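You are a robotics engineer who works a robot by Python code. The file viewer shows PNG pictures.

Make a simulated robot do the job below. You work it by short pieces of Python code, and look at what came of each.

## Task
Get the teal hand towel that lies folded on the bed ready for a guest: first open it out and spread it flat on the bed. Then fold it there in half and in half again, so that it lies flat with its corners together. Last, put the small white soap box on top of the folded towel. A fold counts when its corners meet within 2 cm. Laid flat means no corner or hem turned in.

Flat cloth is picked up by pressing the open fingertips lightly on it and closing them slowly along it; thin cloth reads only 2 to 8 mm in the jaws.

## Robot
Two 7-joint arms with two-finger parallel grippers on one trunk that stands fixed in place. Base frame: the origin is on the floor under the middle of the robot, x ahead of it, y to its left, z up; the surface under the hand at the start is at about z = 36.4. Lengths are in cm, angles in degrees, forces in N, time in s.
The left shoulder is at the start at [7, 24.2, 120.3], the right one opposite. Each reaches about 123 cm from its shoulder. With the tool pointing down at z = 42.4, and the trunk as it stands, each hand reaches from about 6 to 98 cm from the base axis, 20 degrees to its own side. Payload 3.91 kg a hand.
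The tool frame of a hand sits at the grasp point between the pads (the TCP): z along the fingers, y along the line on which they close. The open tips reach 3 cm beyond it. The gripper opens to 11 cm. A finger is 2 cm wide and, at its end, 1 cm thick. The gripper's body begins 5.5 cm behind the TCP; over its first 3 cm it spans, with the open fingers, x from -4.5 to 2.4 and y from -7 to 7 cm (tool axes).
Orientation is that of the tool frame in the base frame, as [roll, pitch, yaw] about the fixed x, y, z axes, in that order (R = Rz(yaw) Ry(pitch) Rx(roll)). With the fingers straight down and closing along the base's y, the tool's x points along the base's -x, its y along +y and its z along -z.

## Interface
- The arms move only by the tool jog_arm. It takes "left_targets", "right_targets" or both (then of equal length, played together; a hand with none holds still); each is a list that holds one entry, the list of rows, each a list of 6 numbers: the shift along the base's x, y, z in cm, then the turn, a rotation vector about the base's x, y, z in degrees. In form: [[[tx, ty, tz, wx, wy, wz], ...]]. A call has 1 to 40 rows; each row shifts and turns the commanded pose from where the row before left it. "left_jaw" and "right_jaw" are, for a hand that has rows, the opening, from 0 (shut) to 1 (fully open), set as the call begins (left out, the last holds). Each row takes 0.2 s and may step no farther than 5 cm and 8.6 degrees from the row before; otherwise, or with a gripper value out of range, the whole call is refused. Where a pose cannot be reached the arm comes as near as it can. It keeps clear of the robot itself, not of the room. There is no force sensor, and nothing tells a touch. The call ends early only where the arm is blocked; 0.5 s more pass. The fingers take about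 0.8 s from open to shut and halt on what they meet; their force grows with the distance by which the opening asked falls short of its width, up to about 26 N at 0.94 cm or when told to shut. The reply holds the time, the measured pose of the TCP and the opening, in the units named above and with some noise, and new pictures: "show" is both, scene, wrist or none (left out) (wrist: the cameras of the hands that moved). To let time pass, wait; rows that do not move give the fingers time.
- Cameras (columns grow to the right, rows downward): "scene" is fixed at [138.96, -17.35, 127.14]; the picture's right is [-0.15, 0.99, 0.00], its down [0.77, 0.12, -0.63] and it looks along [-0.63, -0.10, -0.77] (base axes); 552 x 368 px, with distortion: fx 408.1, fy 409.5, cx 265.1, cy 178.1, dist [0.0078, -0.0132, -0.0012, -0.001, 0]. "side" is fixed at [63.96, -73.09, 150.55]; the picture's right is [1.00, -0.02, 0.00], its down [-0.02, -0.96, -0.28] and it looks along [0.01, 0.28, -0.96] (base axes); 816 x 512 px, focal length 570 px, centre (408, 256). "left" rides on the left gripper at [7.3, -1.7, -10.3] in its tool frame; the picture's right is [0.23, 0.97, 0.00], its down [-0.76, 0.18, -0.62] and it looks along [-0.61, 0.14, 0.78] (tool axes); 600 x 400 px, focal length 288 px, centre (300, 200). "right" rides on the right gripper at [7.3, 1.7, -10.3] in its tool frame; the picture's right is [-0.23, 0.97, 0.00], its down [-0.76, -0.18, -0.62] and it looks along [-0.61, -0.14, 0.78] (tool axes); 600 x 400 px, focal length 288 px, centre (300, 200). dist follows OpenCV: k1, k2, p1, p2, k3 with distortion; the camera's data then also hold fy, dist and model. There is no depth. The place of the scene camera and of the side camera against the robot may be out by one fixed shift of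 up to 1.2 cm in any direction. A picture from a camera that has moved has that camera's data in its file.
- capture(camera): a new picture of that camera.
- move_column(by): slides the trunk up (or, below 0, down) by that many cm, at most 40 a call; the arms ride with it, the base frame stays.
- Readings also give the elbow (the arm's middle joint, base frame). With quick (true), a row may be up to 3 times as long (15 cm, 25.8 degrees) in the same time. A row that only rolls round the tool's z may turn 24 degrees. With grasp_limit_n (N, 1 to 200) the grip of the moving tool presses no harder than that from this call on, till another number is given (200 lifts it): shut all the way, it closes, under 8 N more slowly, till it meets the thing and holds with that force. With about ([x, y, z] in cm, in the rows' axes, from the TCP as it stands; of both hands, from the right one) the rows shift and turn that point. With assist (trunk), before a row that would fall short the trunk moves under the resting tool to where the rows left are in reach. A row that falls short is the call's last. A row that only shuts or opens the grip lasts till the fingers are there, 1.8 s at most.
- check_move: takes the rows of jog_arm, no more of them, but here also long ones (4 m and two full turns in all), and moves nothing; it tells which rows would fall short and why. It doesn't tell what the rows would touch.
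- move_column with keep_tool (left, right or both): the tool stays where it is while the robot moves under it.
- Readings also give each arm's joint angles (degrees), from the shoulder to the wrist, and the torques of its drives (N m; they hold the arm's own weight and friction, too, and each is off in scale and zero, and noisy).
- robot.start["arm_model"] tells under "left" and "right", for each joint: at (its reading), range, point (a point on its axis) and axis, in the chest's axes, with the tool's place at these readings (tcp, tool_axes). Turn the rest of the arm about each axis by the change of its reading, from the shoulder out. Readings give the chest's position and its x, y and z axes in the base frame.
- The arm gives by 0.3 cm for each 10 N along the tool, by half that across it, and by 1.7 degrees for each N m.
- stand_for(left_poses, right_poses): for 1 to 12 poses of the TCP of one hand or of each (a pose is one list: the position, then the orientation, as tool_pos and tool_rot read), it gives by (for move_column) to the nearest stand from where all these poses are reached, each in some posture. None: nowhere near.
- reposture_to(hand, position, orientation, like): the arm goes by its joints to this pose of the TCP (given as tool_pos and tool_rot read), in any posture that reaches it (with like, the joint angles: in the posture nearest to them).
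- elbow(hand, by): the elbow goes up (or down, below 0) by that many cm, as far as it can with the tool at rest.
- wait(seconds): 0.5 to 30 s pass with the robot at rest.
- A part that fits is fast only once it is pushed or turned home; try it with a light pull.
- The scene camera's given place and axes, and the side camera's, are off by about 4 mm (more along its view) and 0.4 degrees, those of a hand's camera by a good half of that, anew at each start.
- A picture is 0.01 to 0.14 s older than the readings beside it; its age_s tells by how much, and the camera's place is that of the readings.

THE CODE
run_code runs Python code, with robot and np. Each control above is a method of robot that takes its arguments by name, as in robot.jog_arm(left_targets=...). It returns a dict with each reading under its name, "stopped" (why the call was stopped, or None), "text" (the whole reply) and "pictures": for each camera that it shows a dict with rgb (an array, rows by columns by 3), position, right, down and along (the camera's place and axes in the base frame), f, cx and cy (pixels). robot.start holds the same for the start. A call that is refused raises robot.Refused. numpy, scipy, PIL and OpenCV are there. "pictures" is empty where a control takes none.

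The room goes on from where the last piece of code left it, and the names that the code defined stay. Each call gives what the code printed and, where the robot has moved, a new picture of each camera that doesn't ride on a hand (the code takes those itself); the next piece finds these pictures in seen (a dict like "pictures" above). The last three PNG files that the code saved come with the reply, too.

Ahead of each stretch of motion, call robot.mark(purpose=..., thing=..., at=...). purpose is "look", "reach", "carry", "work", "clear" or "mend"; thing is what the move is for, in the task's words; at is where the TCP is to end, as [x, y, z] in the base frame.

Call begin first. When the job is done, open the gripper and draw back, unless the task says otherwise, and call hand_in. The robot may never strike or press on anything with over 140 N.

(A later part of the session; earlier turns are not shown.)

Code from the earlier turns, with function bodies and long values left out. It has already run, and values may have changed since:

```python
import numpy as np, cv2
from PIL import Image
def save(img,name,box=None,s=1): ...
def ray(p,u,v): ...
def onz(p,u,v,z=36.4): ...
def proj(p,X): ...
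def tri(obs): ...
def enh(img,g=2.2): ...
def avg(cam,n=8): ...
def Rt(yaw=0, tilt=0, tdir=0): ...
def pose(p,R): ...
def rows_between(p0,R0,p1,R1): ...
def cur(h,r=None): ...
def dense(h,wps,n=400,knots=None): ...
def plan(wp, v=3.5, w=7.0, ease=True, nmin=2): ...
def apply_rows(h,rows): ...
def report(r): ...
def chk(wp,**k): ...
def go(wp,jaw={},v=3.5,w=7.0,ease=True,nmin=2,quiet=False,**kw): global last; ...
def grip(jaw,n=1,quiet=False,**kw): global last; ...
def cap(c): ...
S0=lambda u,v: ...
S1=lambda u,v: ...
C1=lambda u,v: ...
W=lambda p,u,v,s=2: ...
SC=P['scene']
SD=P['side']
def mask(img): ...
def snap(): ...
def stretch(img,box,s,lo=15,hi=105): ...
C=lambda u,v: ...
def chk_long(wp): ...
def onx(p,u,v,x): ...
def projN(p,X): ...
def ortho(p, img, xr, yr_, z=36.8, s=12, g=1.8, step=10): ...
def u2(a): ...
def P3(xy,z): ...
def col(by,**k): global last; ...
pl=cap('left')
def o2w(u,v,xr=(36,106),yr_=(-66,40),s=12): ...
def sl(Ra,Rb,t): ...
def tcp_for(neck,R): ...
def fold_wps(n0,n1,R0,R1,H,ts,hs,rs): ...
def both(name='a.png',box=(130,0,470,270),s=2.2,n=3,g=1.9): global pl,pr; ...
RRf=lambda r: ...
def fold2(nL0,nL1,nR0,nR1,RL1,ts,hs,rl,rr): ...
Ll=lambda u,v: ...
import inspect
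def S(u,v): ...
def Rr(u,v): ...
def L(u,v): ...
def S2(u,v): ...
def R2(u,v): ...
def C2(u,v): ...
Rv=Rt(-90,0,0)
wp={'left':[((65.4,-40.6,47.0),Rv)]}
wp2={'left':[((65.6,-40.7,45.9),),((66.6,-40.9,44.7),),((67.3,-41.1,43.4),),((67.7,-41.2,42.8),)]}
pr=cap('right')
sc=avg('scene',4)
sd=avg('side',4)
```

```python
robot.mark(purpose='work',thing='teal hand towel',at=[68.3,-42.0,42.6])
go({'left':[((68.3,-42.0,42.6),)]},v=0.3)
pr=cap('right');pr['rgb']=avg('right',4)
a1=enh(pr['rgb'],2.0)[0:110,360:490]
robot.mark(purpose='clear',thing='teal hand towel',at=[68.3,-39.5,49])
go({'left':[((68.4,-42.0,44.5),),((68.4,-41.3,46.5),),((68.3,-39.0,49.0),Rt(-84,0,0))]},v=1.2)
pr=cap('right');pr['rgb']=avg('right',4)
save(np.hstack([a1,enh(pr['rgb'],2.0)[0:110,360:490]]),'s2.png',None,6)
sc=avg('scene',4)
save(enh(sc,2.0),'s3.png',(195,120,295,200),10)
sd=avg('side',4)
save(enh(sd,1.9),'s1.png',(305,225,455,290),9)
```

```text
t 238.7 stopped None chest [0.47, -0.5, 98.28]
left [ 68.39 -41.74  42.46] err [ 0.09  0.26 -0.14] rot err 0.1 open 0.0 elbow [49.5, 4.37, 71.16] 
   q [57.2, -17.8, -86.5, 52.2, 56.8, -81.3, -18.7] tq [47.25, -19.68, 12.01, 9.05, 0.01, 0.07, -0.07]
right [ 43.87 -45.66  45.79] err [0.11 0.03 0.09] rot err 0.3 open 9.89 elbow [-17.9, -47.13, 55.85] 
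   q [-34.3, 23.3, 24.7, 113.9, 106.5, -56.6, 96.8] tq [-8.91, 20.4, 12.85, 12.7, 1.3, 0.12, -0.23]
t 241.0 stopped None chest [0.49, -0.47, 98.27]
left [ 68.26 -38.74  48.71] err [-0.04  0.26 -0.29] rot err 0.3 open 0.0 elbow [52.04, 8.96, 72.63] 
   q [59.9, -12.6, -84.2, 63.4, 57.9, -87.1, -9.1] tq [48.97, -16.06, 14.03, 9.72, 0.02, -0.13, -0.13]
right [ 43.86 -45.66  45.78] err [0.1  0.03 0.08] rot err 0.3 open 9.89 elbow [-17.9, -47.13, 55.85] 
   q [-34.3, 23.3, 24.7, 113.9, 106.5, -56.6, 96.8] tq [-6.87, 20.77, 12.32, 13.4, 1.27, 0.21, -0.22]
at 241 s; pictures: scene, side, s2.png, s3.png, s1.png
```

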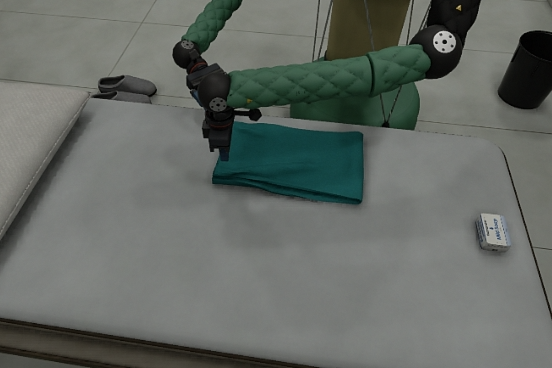

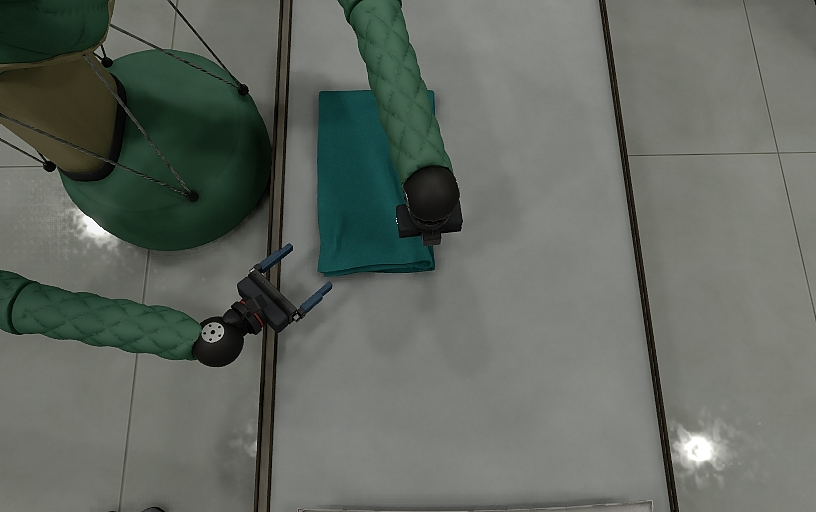

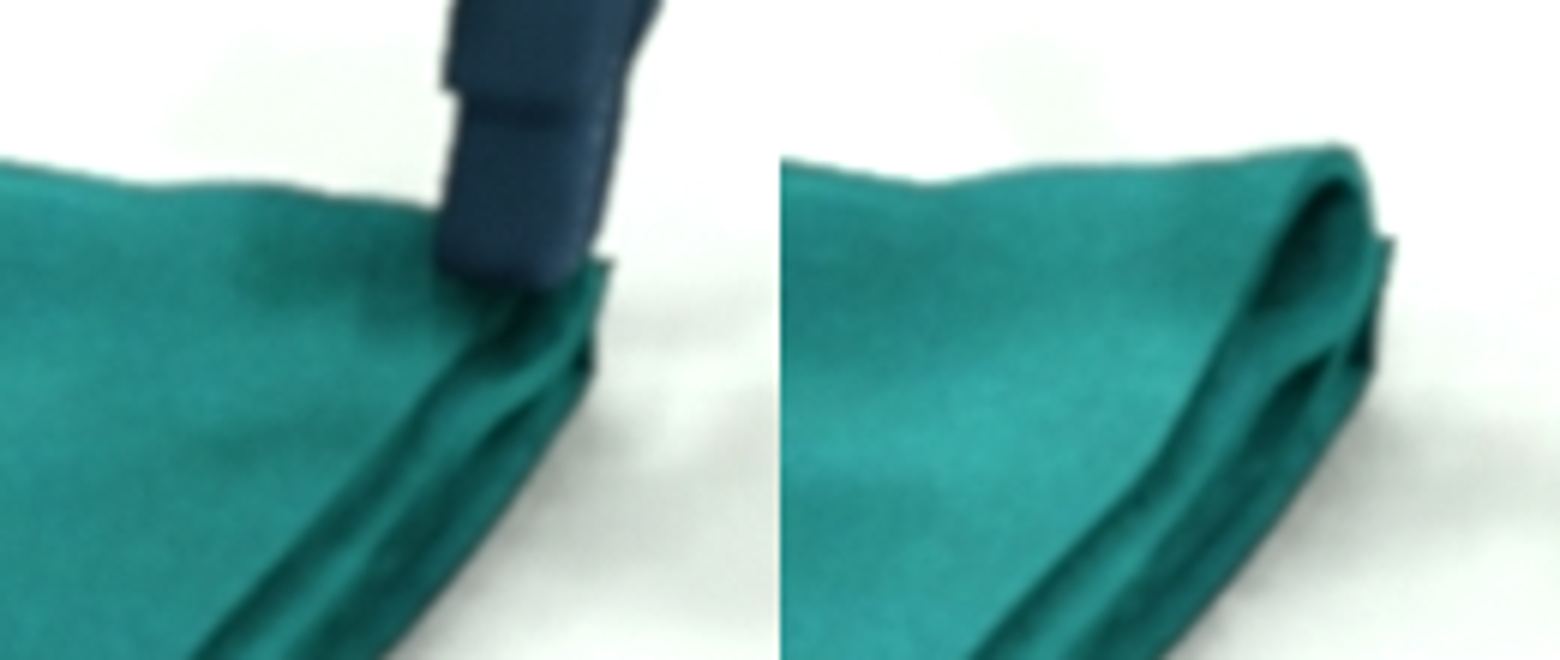

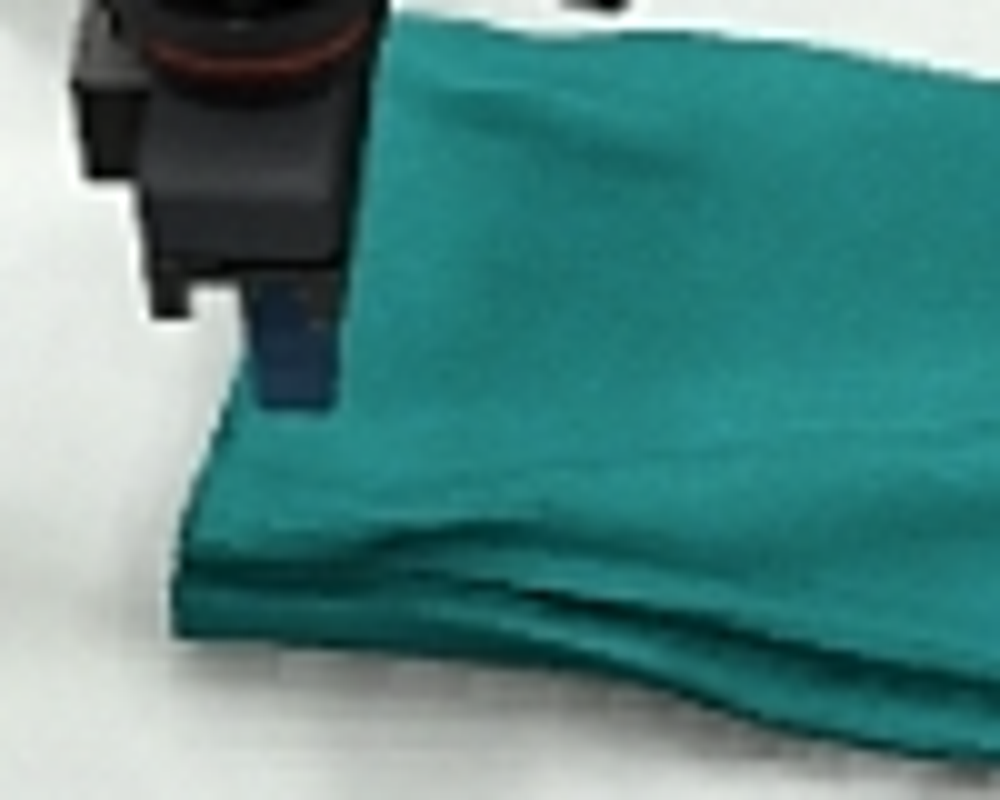

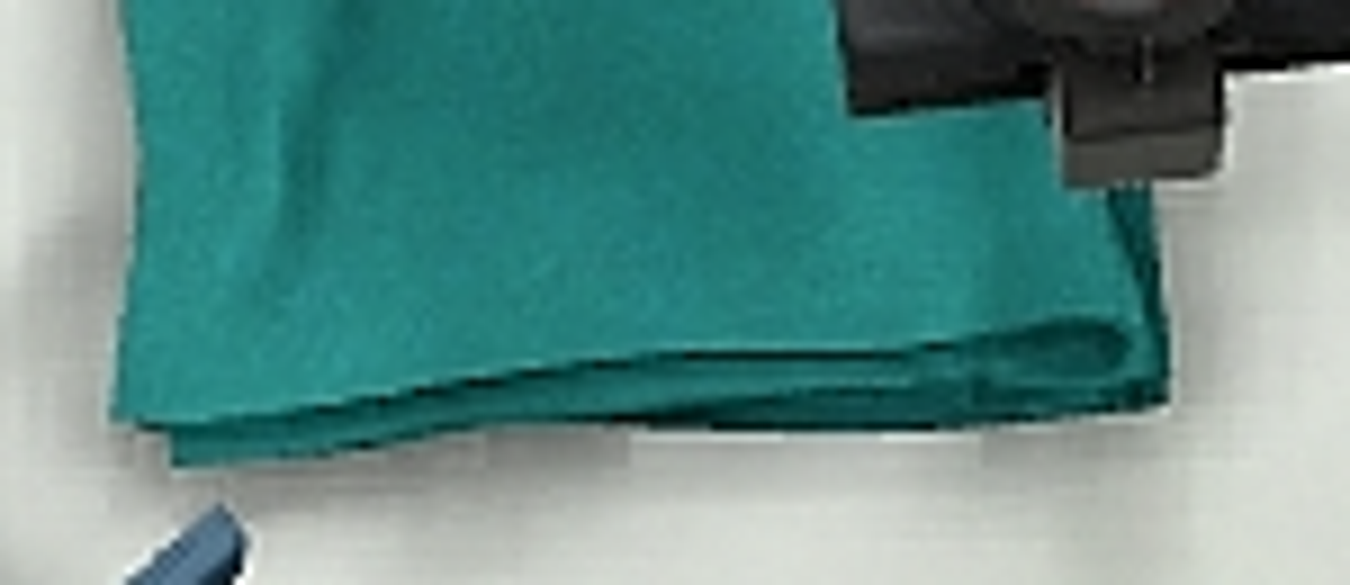

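```python
pr=cap('right');pr['rgb']=avg('right',16)
sd=avg('side',16)
def crop_grid(img,box,s,g,step=5):
    x0,y0,x1,y1=box
    im=np.clip(img[y0:y1,x0:x1]*g,0,255).astype(np.uint8)
    im=cv2.resize(im,None,fx=s,fy=s,interpolation=cv2.INTER_LANCZOS4)
    for x in range(x0,x1):
        if x%step==0:
            c=int((x-x0+.5)*s);cv2.line(im,(c,0),(c,8),(255,0,0),1);cv2.putText(im,str(x),(c-12,22),0,.4,(255,0,0),1)
    for y in range(y0,y1):
        if y%step==0:
            c=int((y-y0+.5)*s);cv2.line(im,(0,c),(8,c),(255,0,0),1);cv2.putText(im,str(y),(10,c+4),0,.4,(255,0,0),1)
    return im
Image.fromarray(crop_grid(pr['rgb'],(280,185,360,235),16,3.0)).save('s2.png')
Image.fromarray(crop_grid(sd,(308,258,348,284),32,2.6)).save('s1.png')
print(pr['position'],pr['along'],pr['cx'],pr['cy']); print({k:v for k,v in SD.items() if k!='rgb'})
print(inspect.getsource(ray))
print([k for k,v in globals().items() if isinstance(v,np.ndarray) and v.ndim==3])
```

```text
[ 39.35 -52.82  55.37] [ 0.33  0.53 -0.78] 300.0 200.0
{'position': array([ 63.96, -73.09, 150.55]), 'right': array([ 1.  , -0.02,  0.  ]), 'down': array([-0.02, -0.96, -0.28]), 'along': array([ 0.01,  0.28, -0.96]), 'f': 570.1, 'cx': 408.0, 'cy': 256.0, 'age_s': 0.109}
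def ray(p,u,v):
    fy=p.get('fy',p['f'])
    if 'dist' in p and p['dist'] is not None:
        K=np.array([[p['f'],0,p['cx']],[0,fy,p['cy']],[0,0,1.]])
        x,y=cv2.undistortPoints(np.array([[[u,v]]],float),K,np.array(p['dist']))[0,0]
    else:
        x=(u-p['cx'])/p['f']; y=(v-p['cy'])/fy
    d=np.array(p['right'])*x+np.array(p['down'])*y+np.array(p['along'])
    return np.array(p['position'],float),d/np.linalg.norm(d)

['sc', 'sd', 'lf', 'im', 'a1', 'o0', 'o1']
at 241 s; pictures: s2.png, s1.png
```

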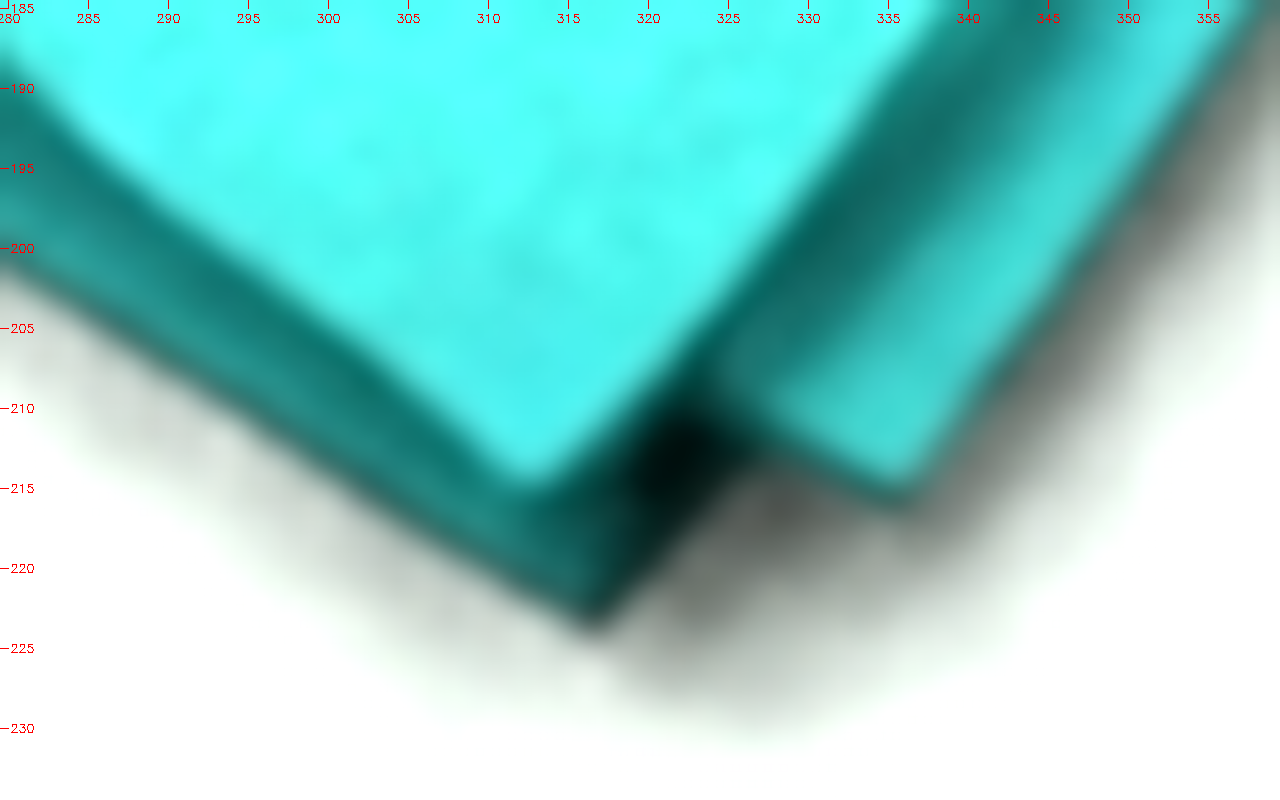

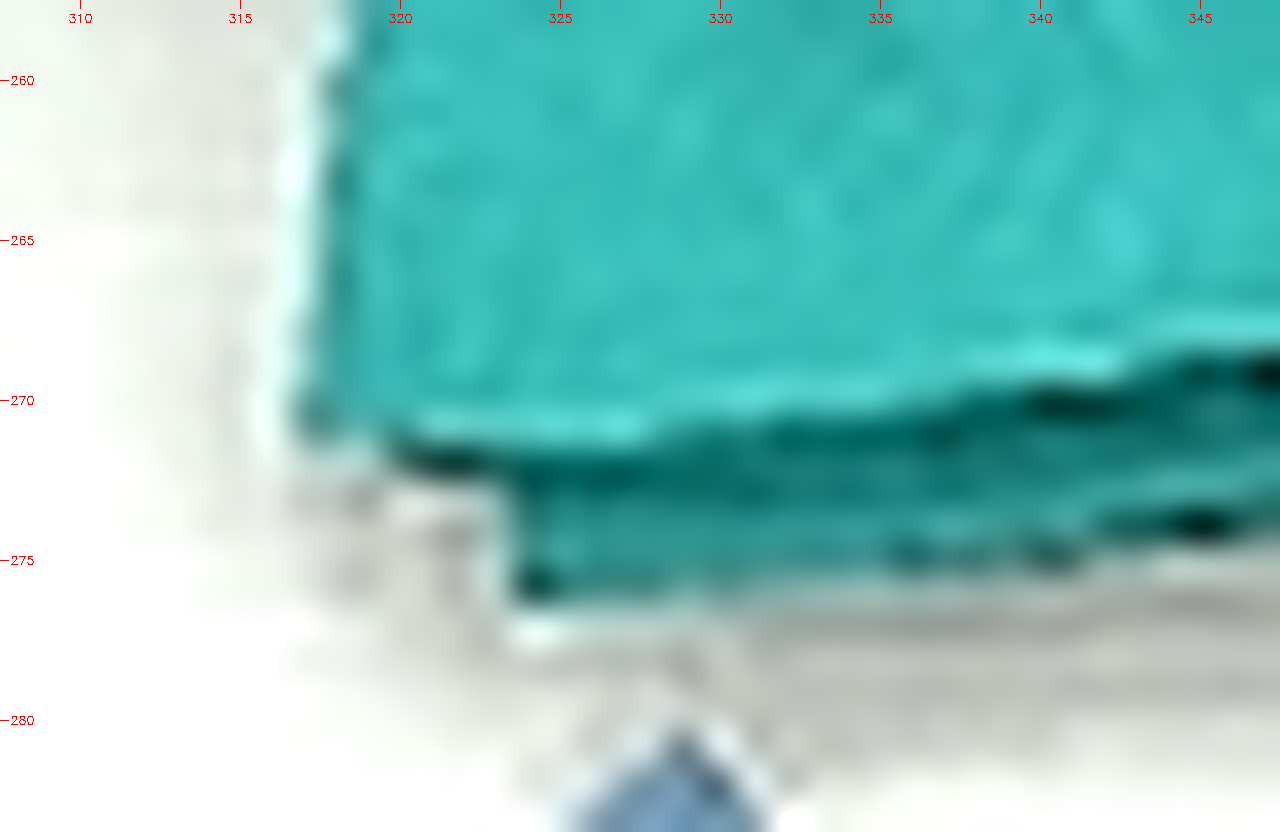

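```python
D=tri([(SD,316.7,271.3),(pr,312.4,215.5)]);C=tri([(SD,323.4,276.6),(pr,335.7,216.3)]);A=tri([(SD,319.7,272.5),(pr,316.7,224.3)])
print(D,C,A)
for n,(a,b) in dict(CD=(C,D),CA=(C,A),DA=(D,A)).items(): print(n,np.linalg.norm((a[0]-b[0])[:2]))
for z in (36.4,36.7,37.0,37.3): print(z,onz(SD,319.7,272.5,z),onz(pr,316.7,224.3,z))
for z in (37.7,38.0,38.3): print('C',z,onz(SD,323.4,276.6,z),onz(pr,335.7,216.3,z))
for z in (38.3,38.6,38.9): print('D',z,onz(SD,316.7,271.3,z),onz(pr,312.4,215.5,z))
print(proj(pr,np.array([46.3,-42.7,37.3])),proj(SD,np.array([46.3,-42.7,37.3])),proj(SD,np.array([46.3,-43.1,36.7])))
```

```text
(array([ 45.94, -43.03,  38.48]), [0.06, 0.06]) (array([ 47.21, -43.96,  37.53]), [0.02, 0.02]) (array([ 46.25, -42.77,  36.59]), [0.09, 0.09])
CD 1.569387141445994
CA 1.5271584123694661
DA 0.4083154606901547
36.4 [ 46.27 -42.8   36.4 ] [ 46.29 -42.58  36.4 ]
36.7 [ 46.31 -42.88  36.7 ] [ 46.18 -42.74  36.7 ]
37.0 [ 46.36 -42.96  37.  ] [ 46.07 -42.9   37.  ]
37.3 [ 46.41 -43.04  37.3 ] [ 45.96 -43.07  37.3 ]
C 37.7 [ 47.24 -44.02  37.7 ] [ 47.13 -44.02  37.7 ]
C 38.0 [ 47.29 -44.1   38.  ] [ 47.   -44.17  38.  ]
C 38.3 [ 47.33 -44.18  38.3 ] [ 46.87 -44.32  38.3 ]
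D 38.3 [ 45.94 -43.04  38.3 ] [ 45.99 -42.87  38.3 ]
D 38.6 [ 45.99 -43.12  38.6 ] [ 45.88 -43.04  38.6 ]
D 38.9 [ 46.04 -43.2   38.9 ] [ 45.76 -43.22  38.9 ]
[315.82 218.8 ] [319.23 270.91] [319.62 273.53]
at 241 s; pictures: none, as the robot has not moved
```

```python
sc=avg('scene',6)
save(enh(sc,2.0),'s3.png',(455,195,535,275),10)
wp={'left':[((71,-15,54),Rt(-55,0,0)),((75.2,22,52),Rt(-8,0,0)),((76.1,31.1,47.5),Rt(0))],
    'right':[((40,-46,45.5),Rt(212,78,32)),((34,-45.5,43),Rt(187,83,7)),((32.5,-45,41.5),Rt(180,85,0))]}
chk(wp,v=4.5)
chk({'left':wp['left']+[((76.1,31.1,39.55),)]},v=4.5)
print([proj(SC,np.array([76.1+a*4.35,31.1+b*3.05,40.1])) for a in (-1,1) for b in (-1,1)])
```

```text
19 rows: every row is in reach
22 rows: every row is in reach
[array([478.72, 212.78]), array([503.39, 215.74]), array([484.95, 242.02]), array([510.98, 245.29])]
at 241 s; pictures: scene, side, s3.png
```

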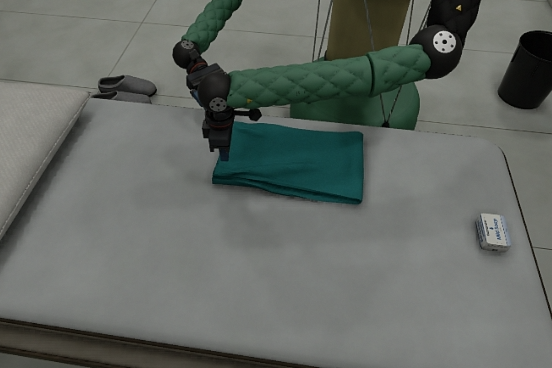

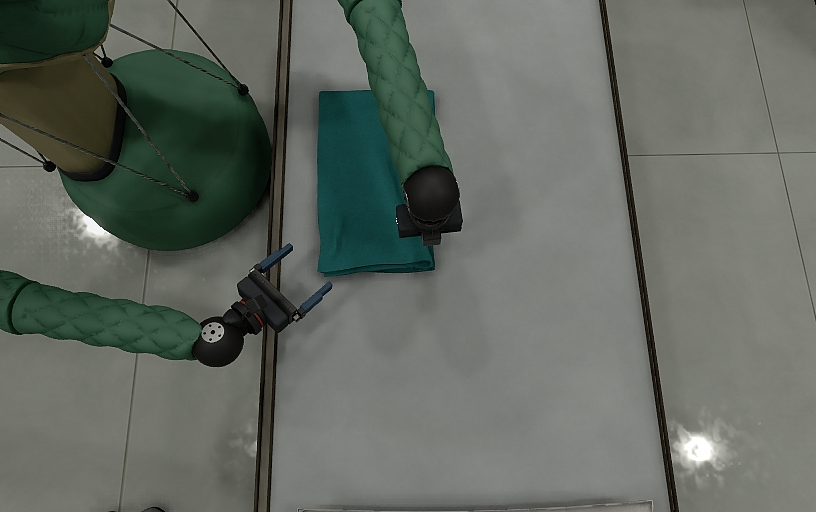

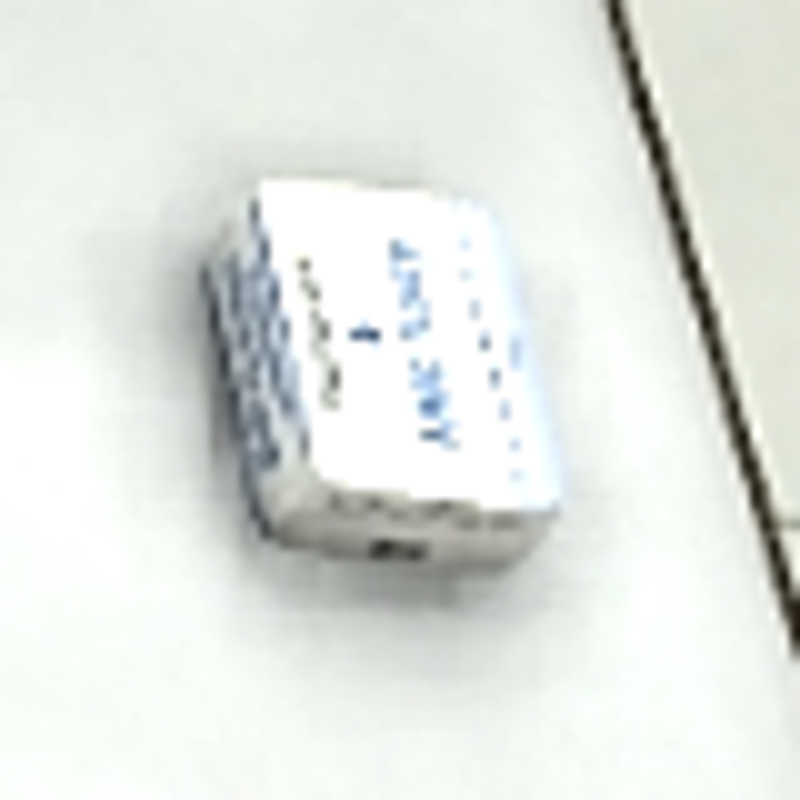

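```python
pr_old=pr
wp={'left':[((71,-15,54),Rt(-55,0,0)),((75.2,22,52),Rt(-8,0,0)),((76.1,31.1,47.5),Rt(0))],
    'right':[((41,-45.8,45.2),Rt(212,78,32)),((36,-45,43),Rt(187,81,7)),((35,-44.5,42),Rt(180,82,0))]}
if chk(wp,v=4.5):
    robot.mark(purpose='reach',thing='small white soap box',at=[76.1,31.1,47.5])
    go(wp,jaw={'left':0.85},v=4.5)
    pr=cap('right');pr['rgb']=avg('right',12)
    pl=cap('left');pl['rgb']=avg('left',3)
    save(np.hstack([enh(pl['rgb'],1.5),enh(pr['rgb'],1.9)]),'a.png',None,1.5)
    u,v=proj(pr,np.array([46.3,-43,37.3]));u=int(u);v=int(v)
    Image.fromarray(crop_grid(pr['rgb'],(u-60,v-30,u+40,v+25),13,2.6)).save('s2.png')
```

```text
19 rows: every row is in reach
t 246.0 stopped None chest [0.33, 0.13, 98.26]
left [75.91 31.34 47.25] err [-0.19  0.24 -0.25] rot err 0.3 open 9.4 elbow [36.43, 61.71, 72.24] 
   q [46.0, 47.2, -62.4, 94.8, 60.9, -85.0, 41.6] tq [42.66, 15.47, 16.24, 8.74, -0.08, -0.1, -0.21]
right [ 35.19 -44.52  42.16] err [ 0.19 -0.02  0.16] rot err 0.3 open 9.89 elbow [-26.03, -20.3, 55.6] 
   q [-41.2, -6.1, 29.7, 120.9, 103.0, -28.6, 88.1] tq [-17.46, 5.22, 6.83, 14.67, 0.99, 0.02, -0.18]
at 246 s; pictures: scene, side, a.png, s2.png
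```

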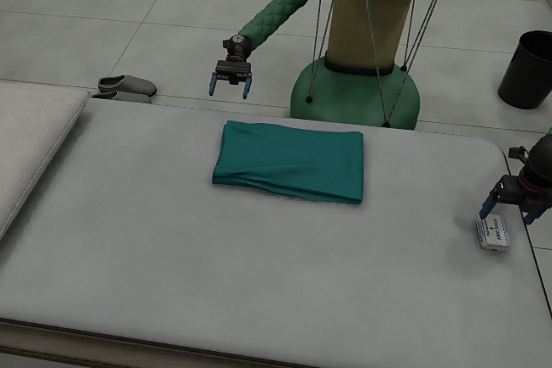

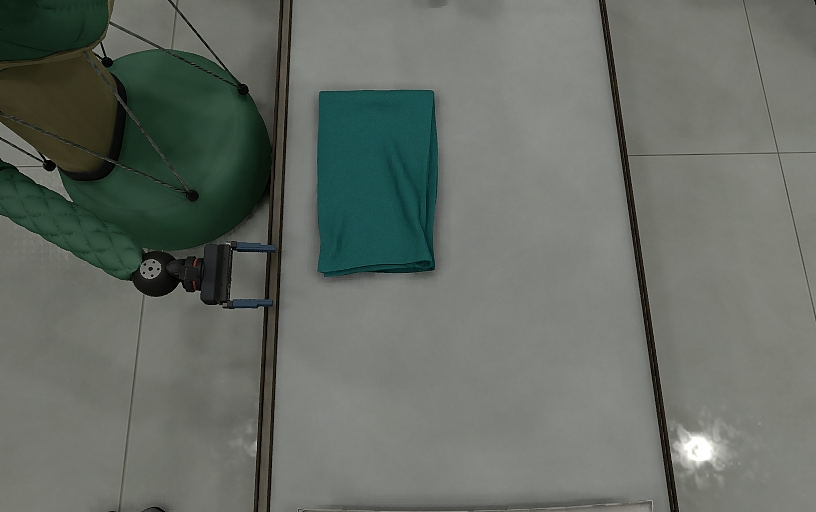

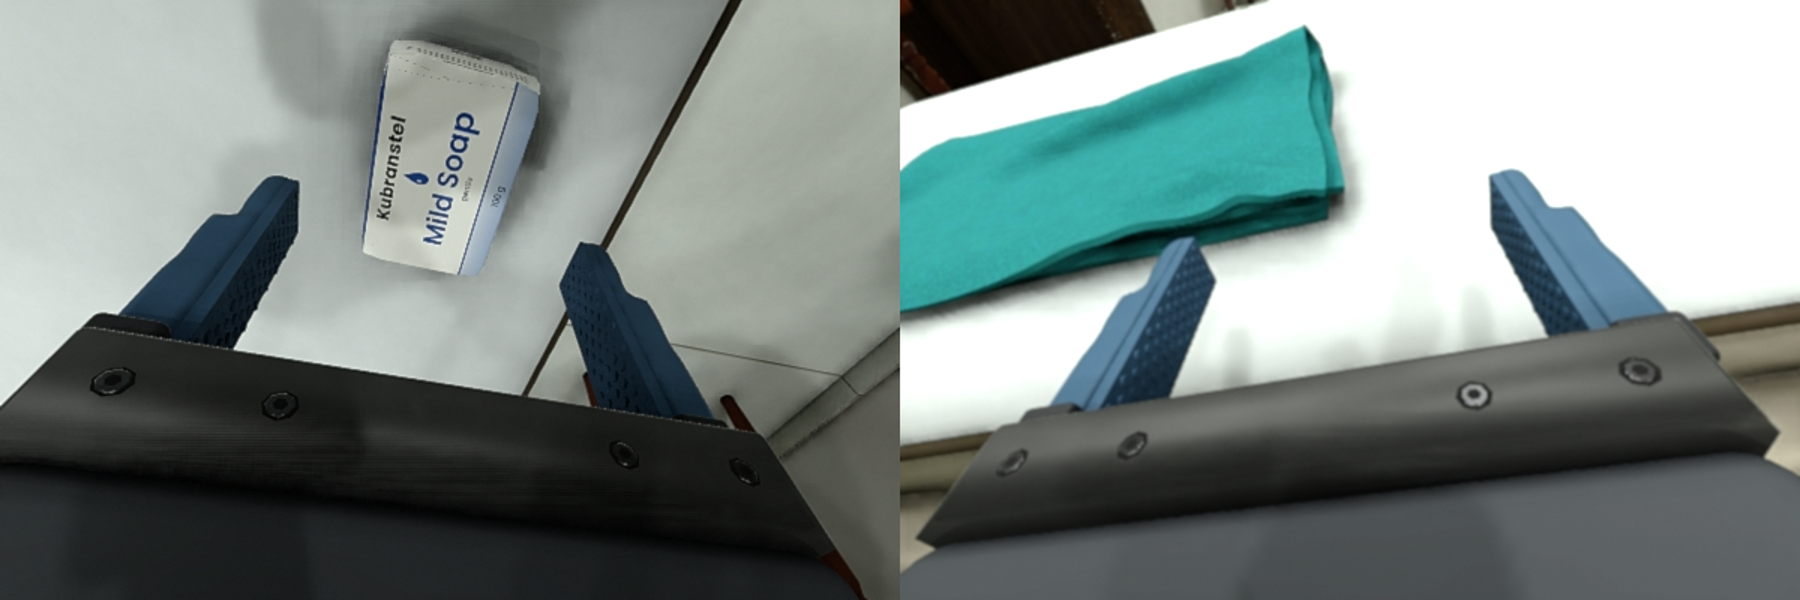

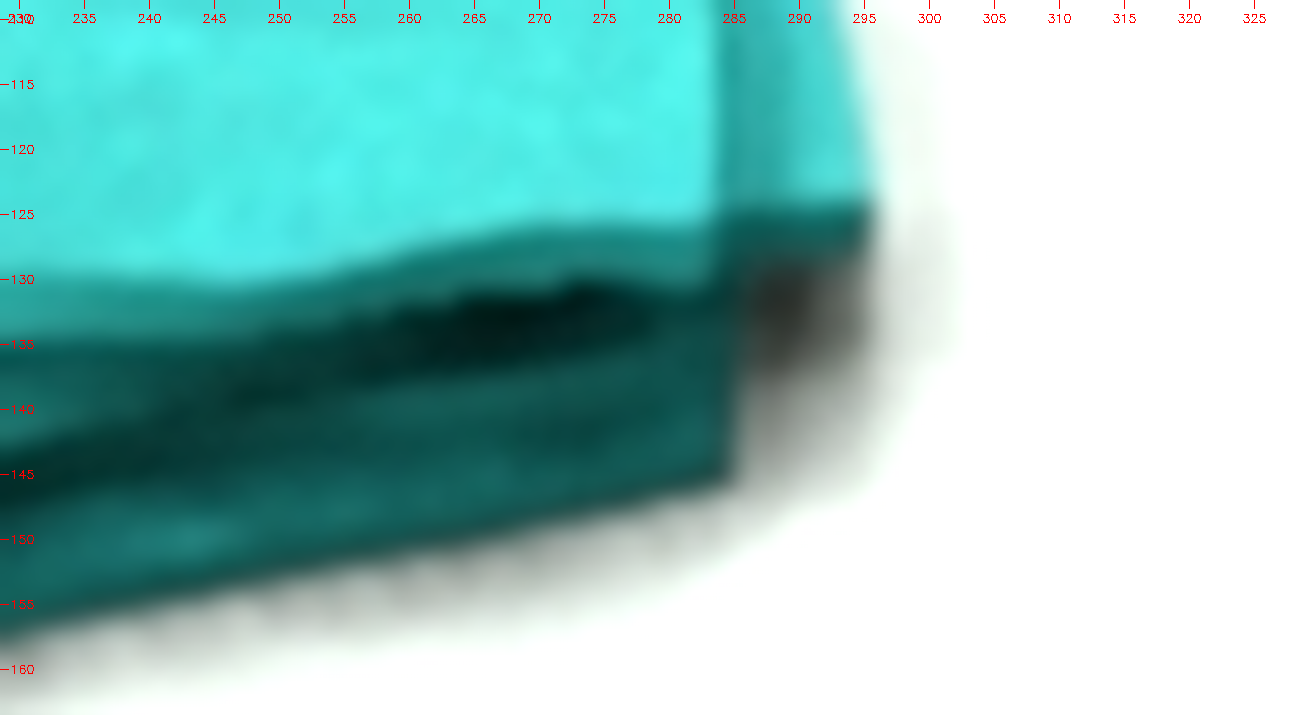

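```python
pr['rgb']=avg('right',40)
g=pr['rgb'][:,:,1:].mean(2)
lo,hi=8,48
gg=np.clip((g-lo)/(hi-lo),0,1)*255
Image.fromarray(crop_grid(np.dstack([gg]*3),(245,118,305,156),22,1.0)).save('s2.png')
np.set_printoptions(linewidth=250)
print('    ',np.arange(266,290))
for v in range(128,149): print(v,np.round(g[v,266:290]).astype(int))
save(enh(pr['rgb'],2.8),'s1.png',(0,90,320,220),5)
```

```text
[266 267 268 269 270 271 272 273 274 275 276 277 278 279 280 281 282 283 284 285 286 287 288 289]
128 [46 46 46 47 47 48 48 48 48 49 49 49 50 51 51 51 49 43 35 30 29 28 28 28]
129 [45 45 45 46 47 46 44 43 43 43 44 45 47 48 49 50 47 40 31 27 26 25 24 23]
130 [40 40 40 41 41 39 33 29 29 30 32 35 38 40 42 43 41 34 27 24 24 22 20 19]
131 [27 26 27 27 27 24 19 14 15 17 20 23 26 29 31 32 30 26 23 22 21 19 17 17]
132 [13 13 12 13 13 12 11 12 13 15 16 18 20 22 24 25 24 23 22 22 20 19 17 17]
133 [ 9  9  9  9 10 11 12 13 15 16 17 17 19 21 24 25 24 25 24 23 22 20 19 18]
134 [11 10 11 11 12 13 14 14 16 17 17 18 20 23 26 27 27 27 26 25 24 23 21 21]
135 [12 12 12 13 14 15 16 17 18 19 21 22 24 26 28 29 28 28 27 26 26 25 23 24]
136 [14 14 16 17 18 20 21 22 24 25 27 28 29 29 30 29 28 28 27 27 27 26 26 28]
137 [21 22 23 24 25 27 28 29 29 30 31 31 30 30 30 30 29 28 27 28 30 30 31 34]
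138 [29 30 30 30 30 30 30 31 31 31 31 31 30 30 31 31 30 29 28 31 35 37 38 42]
139 [33 33 33 32 31 31 30 30 30 30 30 29 29 30 30 31 31 30 29 33 40 42 44 48]
140 [33 32 31 30 29 29 28 28 28 28 28 28 28 29 30 32 33 31 30 35 43 46 48 52]
141 [31 30 29 28 27 27 26 26 26 26 27 28 29 30 32 34 35 33 31 37 46 49 51 54]
142 [30 29 28 27 27 26 25 25 26 27 28 30 31 32 34 35 36 34 33 40 49 52 54 57]
143 [32 31 29 29 28 28 27 27 28 29 31 32 33 34 35 35 35 33 33 41 51 56 57 61]
144 [35 34 32 31 31 31 31 30 30 31 32 33 33 33 33 33 32 30 32 42 54 59 61 65]
145 [37 36 35 33 33 33 33 33 32 32 32 32 32 31 30 30 29 29 33 45 58 64 66 70]
146 [37 37 35 34 34 34 33 32 31 31 30 30 30 31 32 34 36 40 46 55 65 69 72 75]
147 [35 35 34 33 33 32 31 30 30 31 31 33 37 42 47 50 53 58 64 69 73 76 78 82]
148 [32 31 31 31 32 32 33 35 38 42 45 48 52 57 63 67 68 70 75 79 81 82 85 89]
at 246 s; pictures: s2.png, s1.png
```

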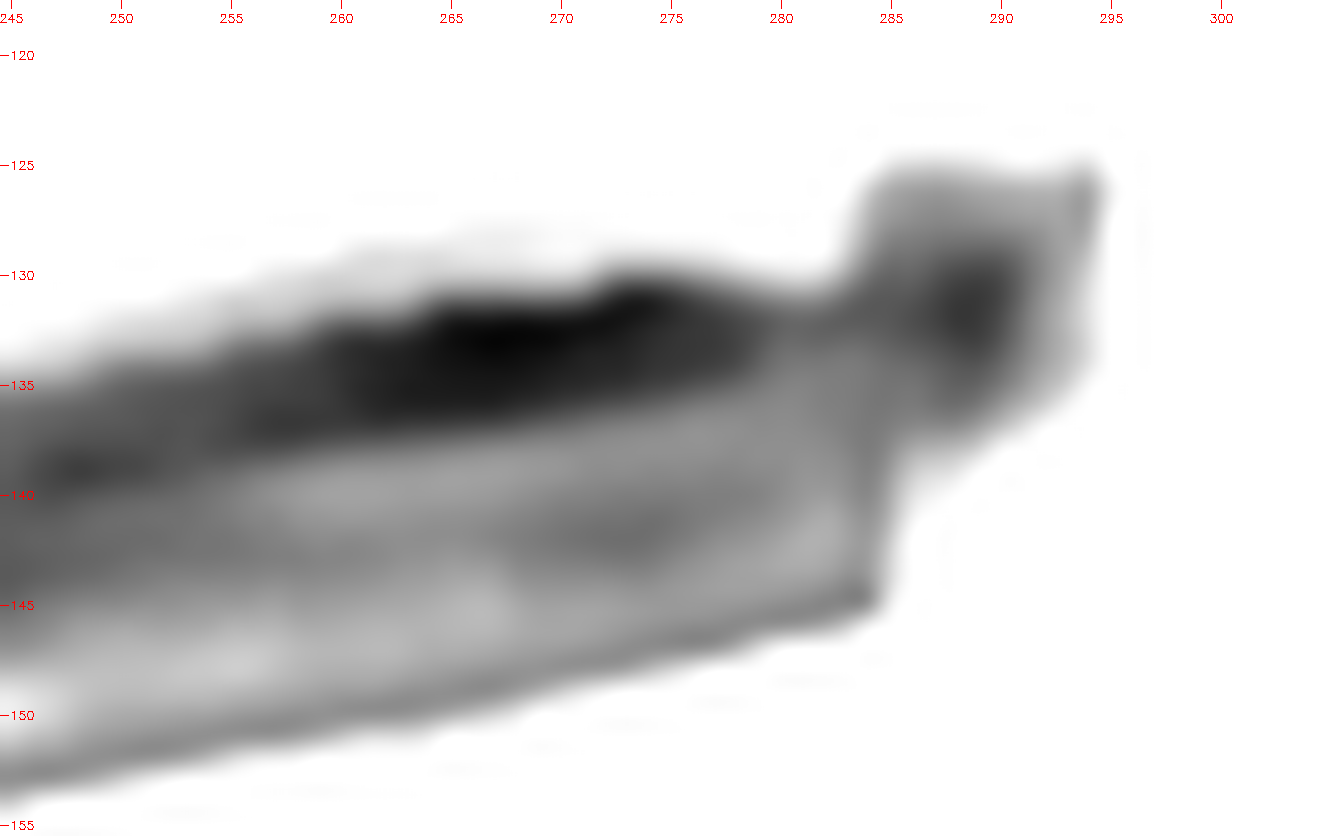

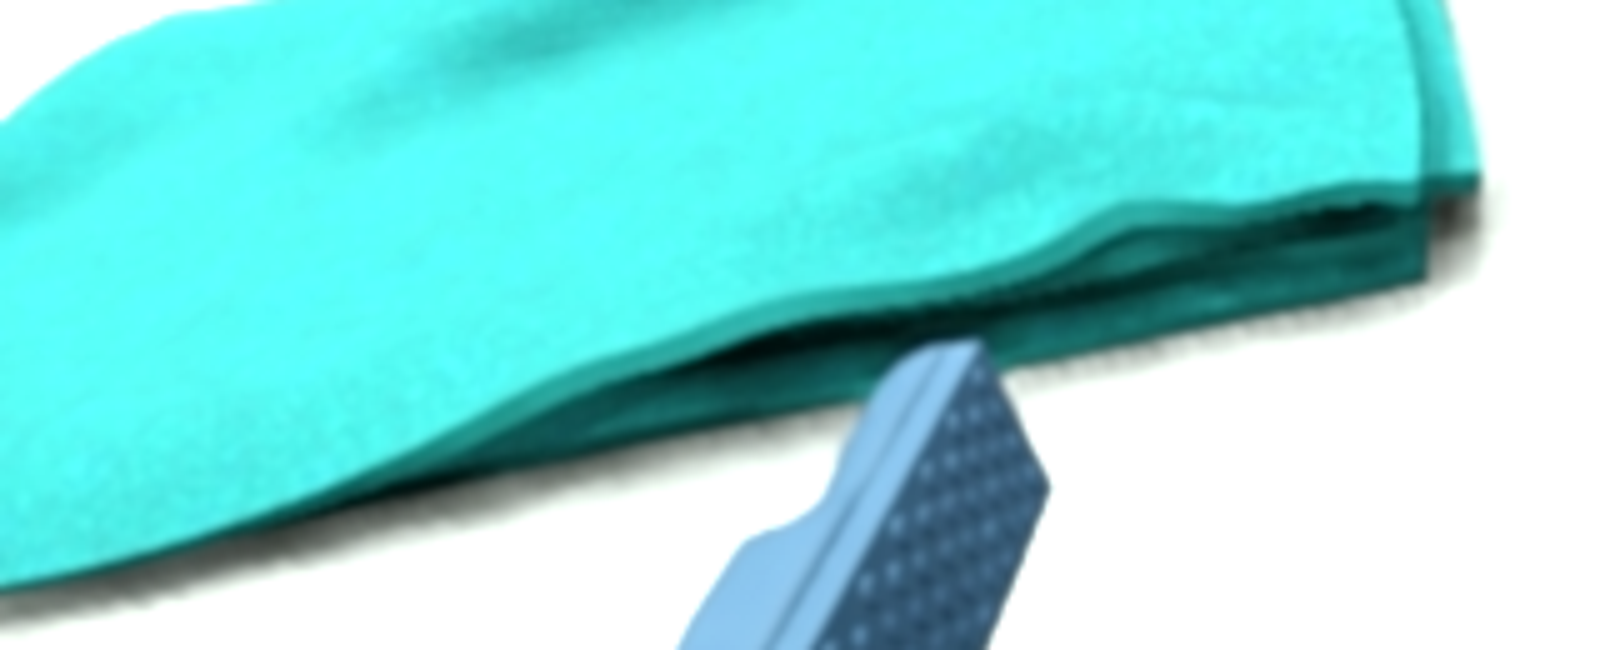

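```python
for n,(u,v),zs in (('A',(285,143.7),(36.6,36.7)),('B',(279.2,137),(37.1,37.3)),('C',(296,126),(37.6,37.8,38.0)),('D',(283.3,128.5),(38.3,38.5))):
    print(n,[onz(pr,u,v,z).round(2) for z in zs])
print(tri([(pr,285,146),(pr_old,316.7,224.3)]),tri([(pr,296,123.7),(pr_old,335.7,215.3)]),tri([(pr,283.3,126.2),(pr_old,312.4,215.3)]))
sd=avg('side',12); sc=avg('scene',12)
save(enh(sd,1.9),'s1.png',(300,75,455,290),5)
save(enh(pr['rgb'],1.7),'s2.png',(0,0,330,230),4.5)
```

```text
A [array([ 46.79, -42.45,  36.6 ]), array([ 46.64, -42.48,  36.7 ])]
B [array([ 47.21, -42.07,  37.1 ]), array([ 46.91, -42.14,  37.3 ])]
C [array([ 47.53, -43.69,  37.6 ]), array([ 47.2 , -43.73,  37.8 ]), array([ 46.88, -43.77,  38.  ])]
D [array([ 46.44, -42.78,  38.3 ]), array([ 46.12, -42.84,  38.5 ])]
(array([ 46.24, -42.59,  36.67]), [0.12, 0.12]) (array([ 47.16, -43.91,  37.94]), [0.16, 0.16]) (array([ 45.86, -43.02,  38.79]), [0.11, 0.11])
at 246 s; pictures: s1.png, s2.png
```

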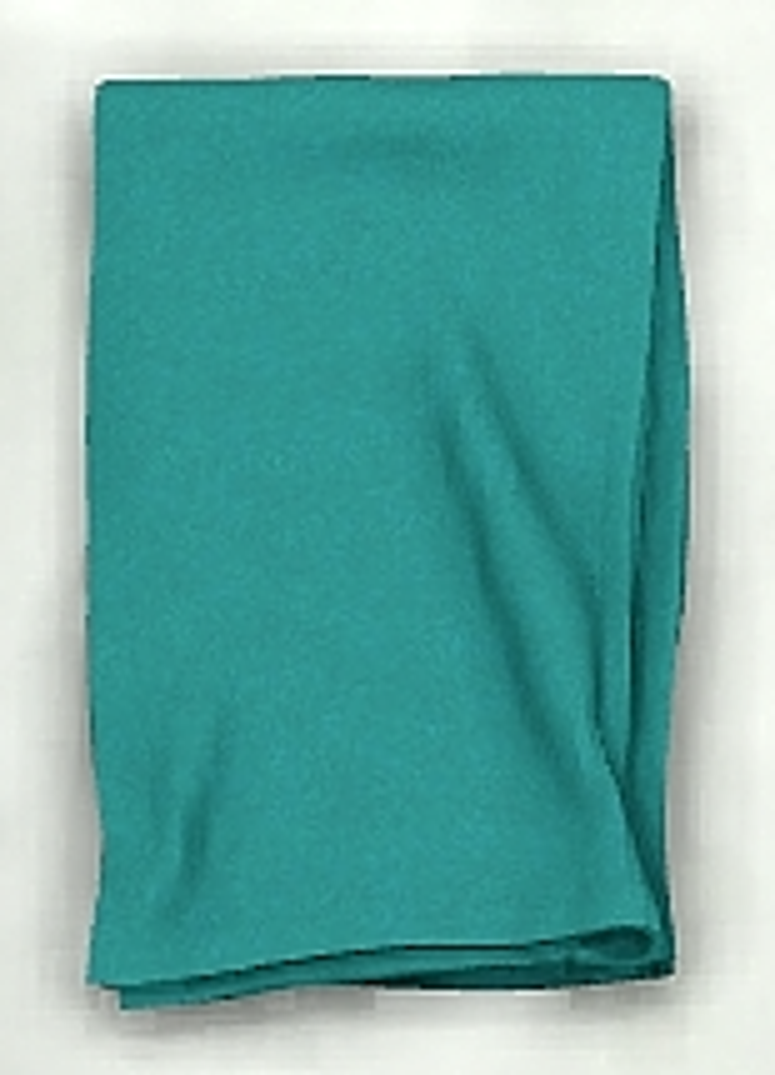

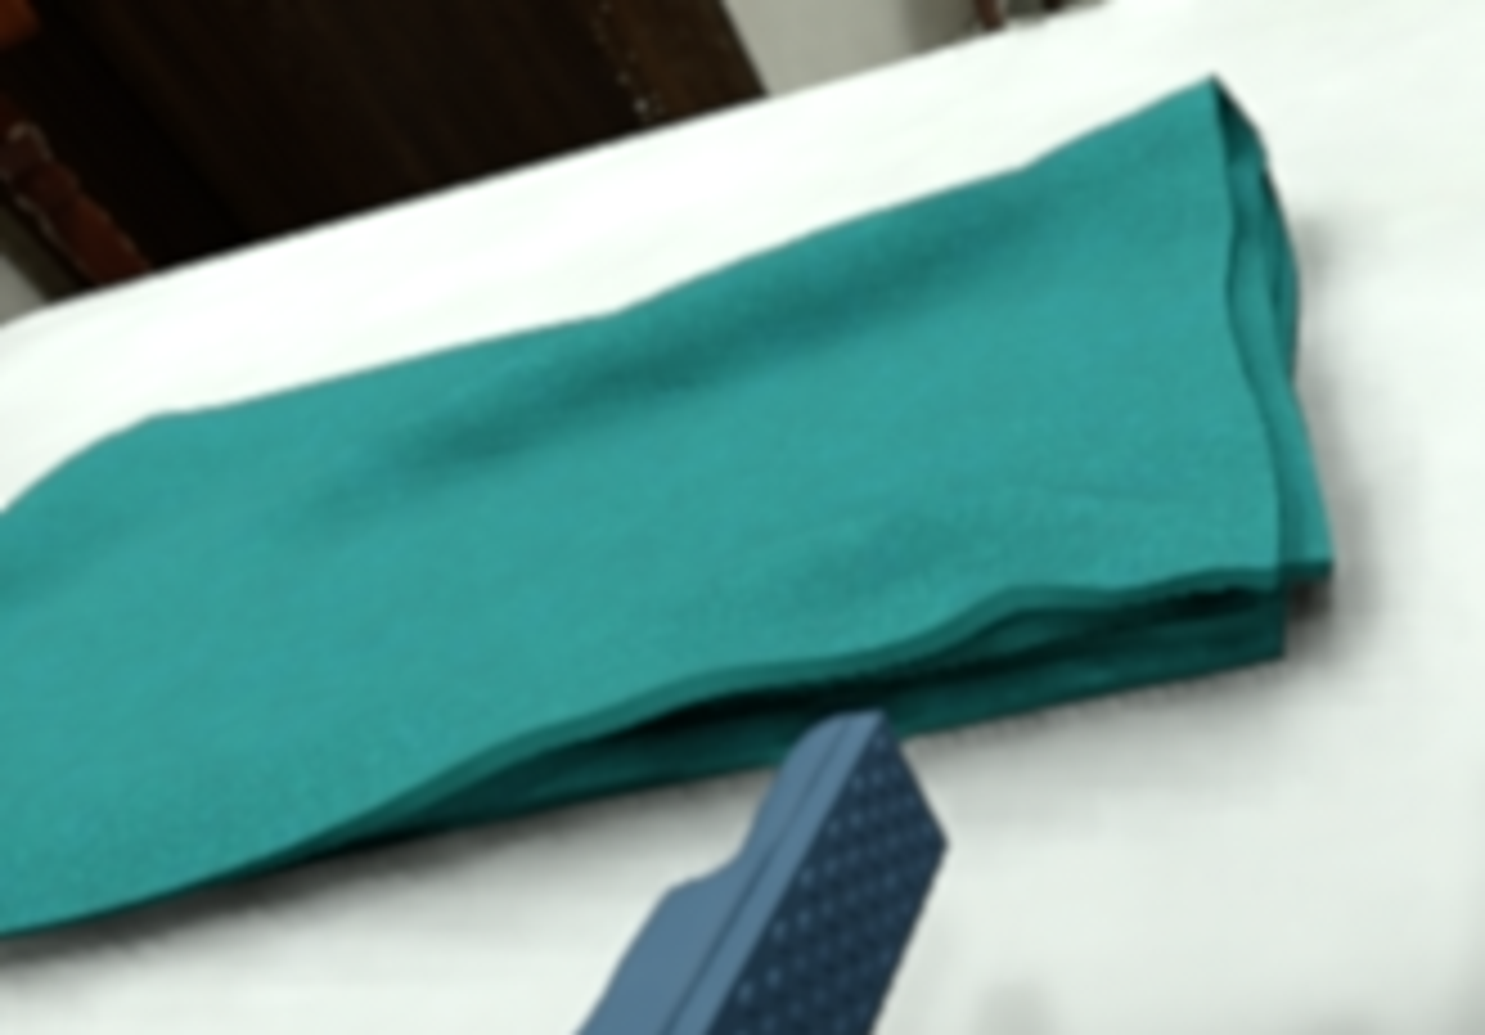

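```python
def onx(p,u,v,x):
    o,d=ray(p,u,v); return o+d*(x-o[0])/d[0]
for (u,v) in ((470,360),(500,470),(540,580),(590,700),(620,800)):
    print('crest side',onz(SD,300+u/5,75+v/5,40).round(1))
for (u,v),x in (((620,315),61.5),((720,270),62.5),((800,235),63.5),((900,203),65),((1020,165),66.5),((1213,75),68.7),((400,368),69),((160,415),69)):
    print('sil',x,onx(pr,u/4.5,v/4.5,x).round(1))
o=ortho(SD,sd,(40,76),(-48,4),z=38.6,s=20,g=1.9)
Image.fromarray(o).save('s1.png')
save(enh(sc,2.0),'s3.png',(200,110,380,215),7)
```

```text
crest side [ 62.1 -16.3  40. ]
crest side [ 63.3 -21.4  40. ]
crest side [ 64.9 -26.5  40. ]
crest side [ 66.8 -31.9  40. ]
crest side [ 67.9 -36.2  40. ]
sil 61.5 [ 61.5 -25.5  41. ]
sil 62.5 [ 62.5 -28.2  41.1]
sil 63.5 [ 63.5 -30.3  41.2]
sil 65 [ 65.  -32.7  40.9]
sil 66.5 [ 66.5 -35.9  40.6]
sil 68.7 [ 68.7 -41.5  40.9]
sil 69 [ 69.  -13.2  39.1]
sil 69 [69.  -4.4 39.7]
at 246 s; pictures: s1.png, s3.png
```

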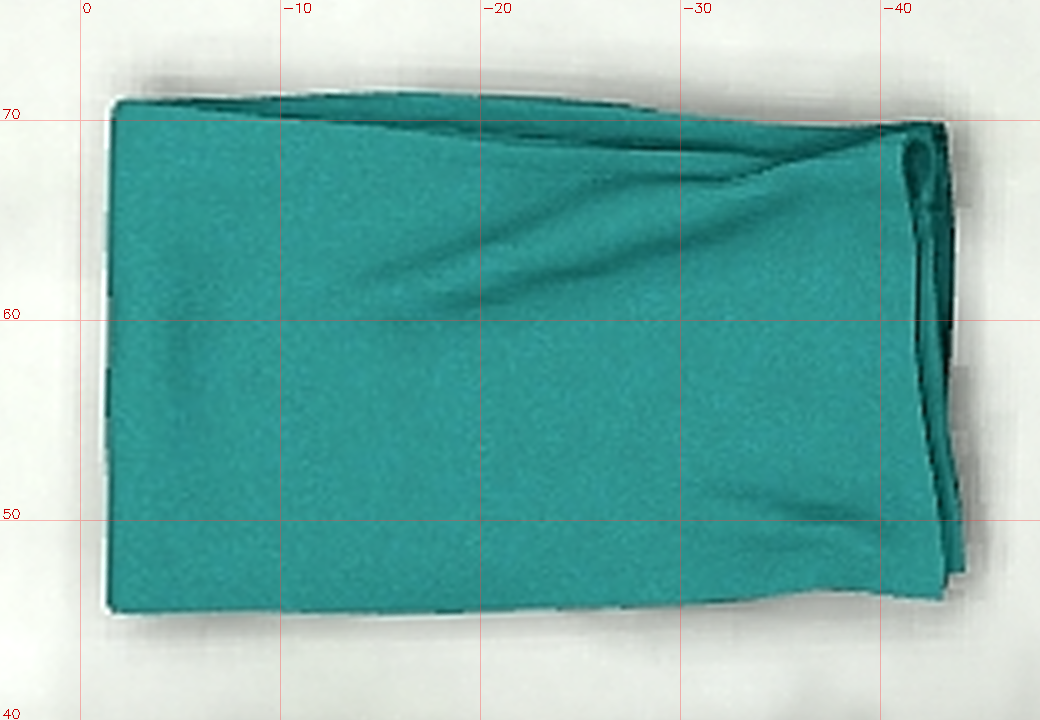

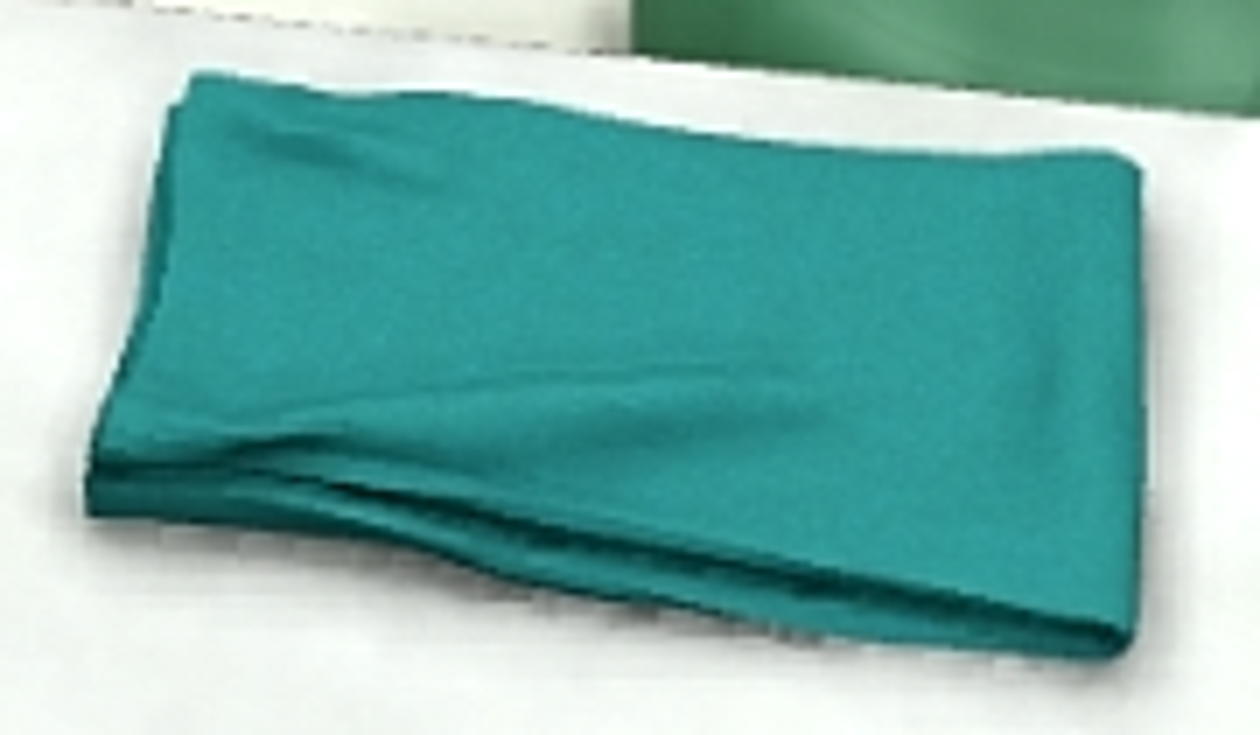

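```python
pl=cap('left');pl['rgb']=avg('left',4)
P=[onz(pl,u/1.5,v/1.5,40.0) for u,v in ((388,58),(540,95),(477,277),(362,252))]
print(np.round(P,1),np.mean(P,0))
o=ortho(pl,pl['rgb'],(68,84),(23,39),z=40.0,s=45,g=1.4,step=2)
Image.fromarray(o).save('s1.png')
chk({'left':[((76.1,31.1,39.7),),((76.0,30.5,44),),((72,20,49),),((60,-14,49),),((56.5,-22,45.5),),((56.3,-22,41.6),)]})
```

```text
[[72.  28.1 40. ]
 [71.9 33.8 40. ]
 [80.5 33.7 40. ]
 [80.4 28.  40. ]] [76.18 30.91 40.  ]
24 rows: every row is in reach
at 246 s; pictures: scene, side, s1.png
```

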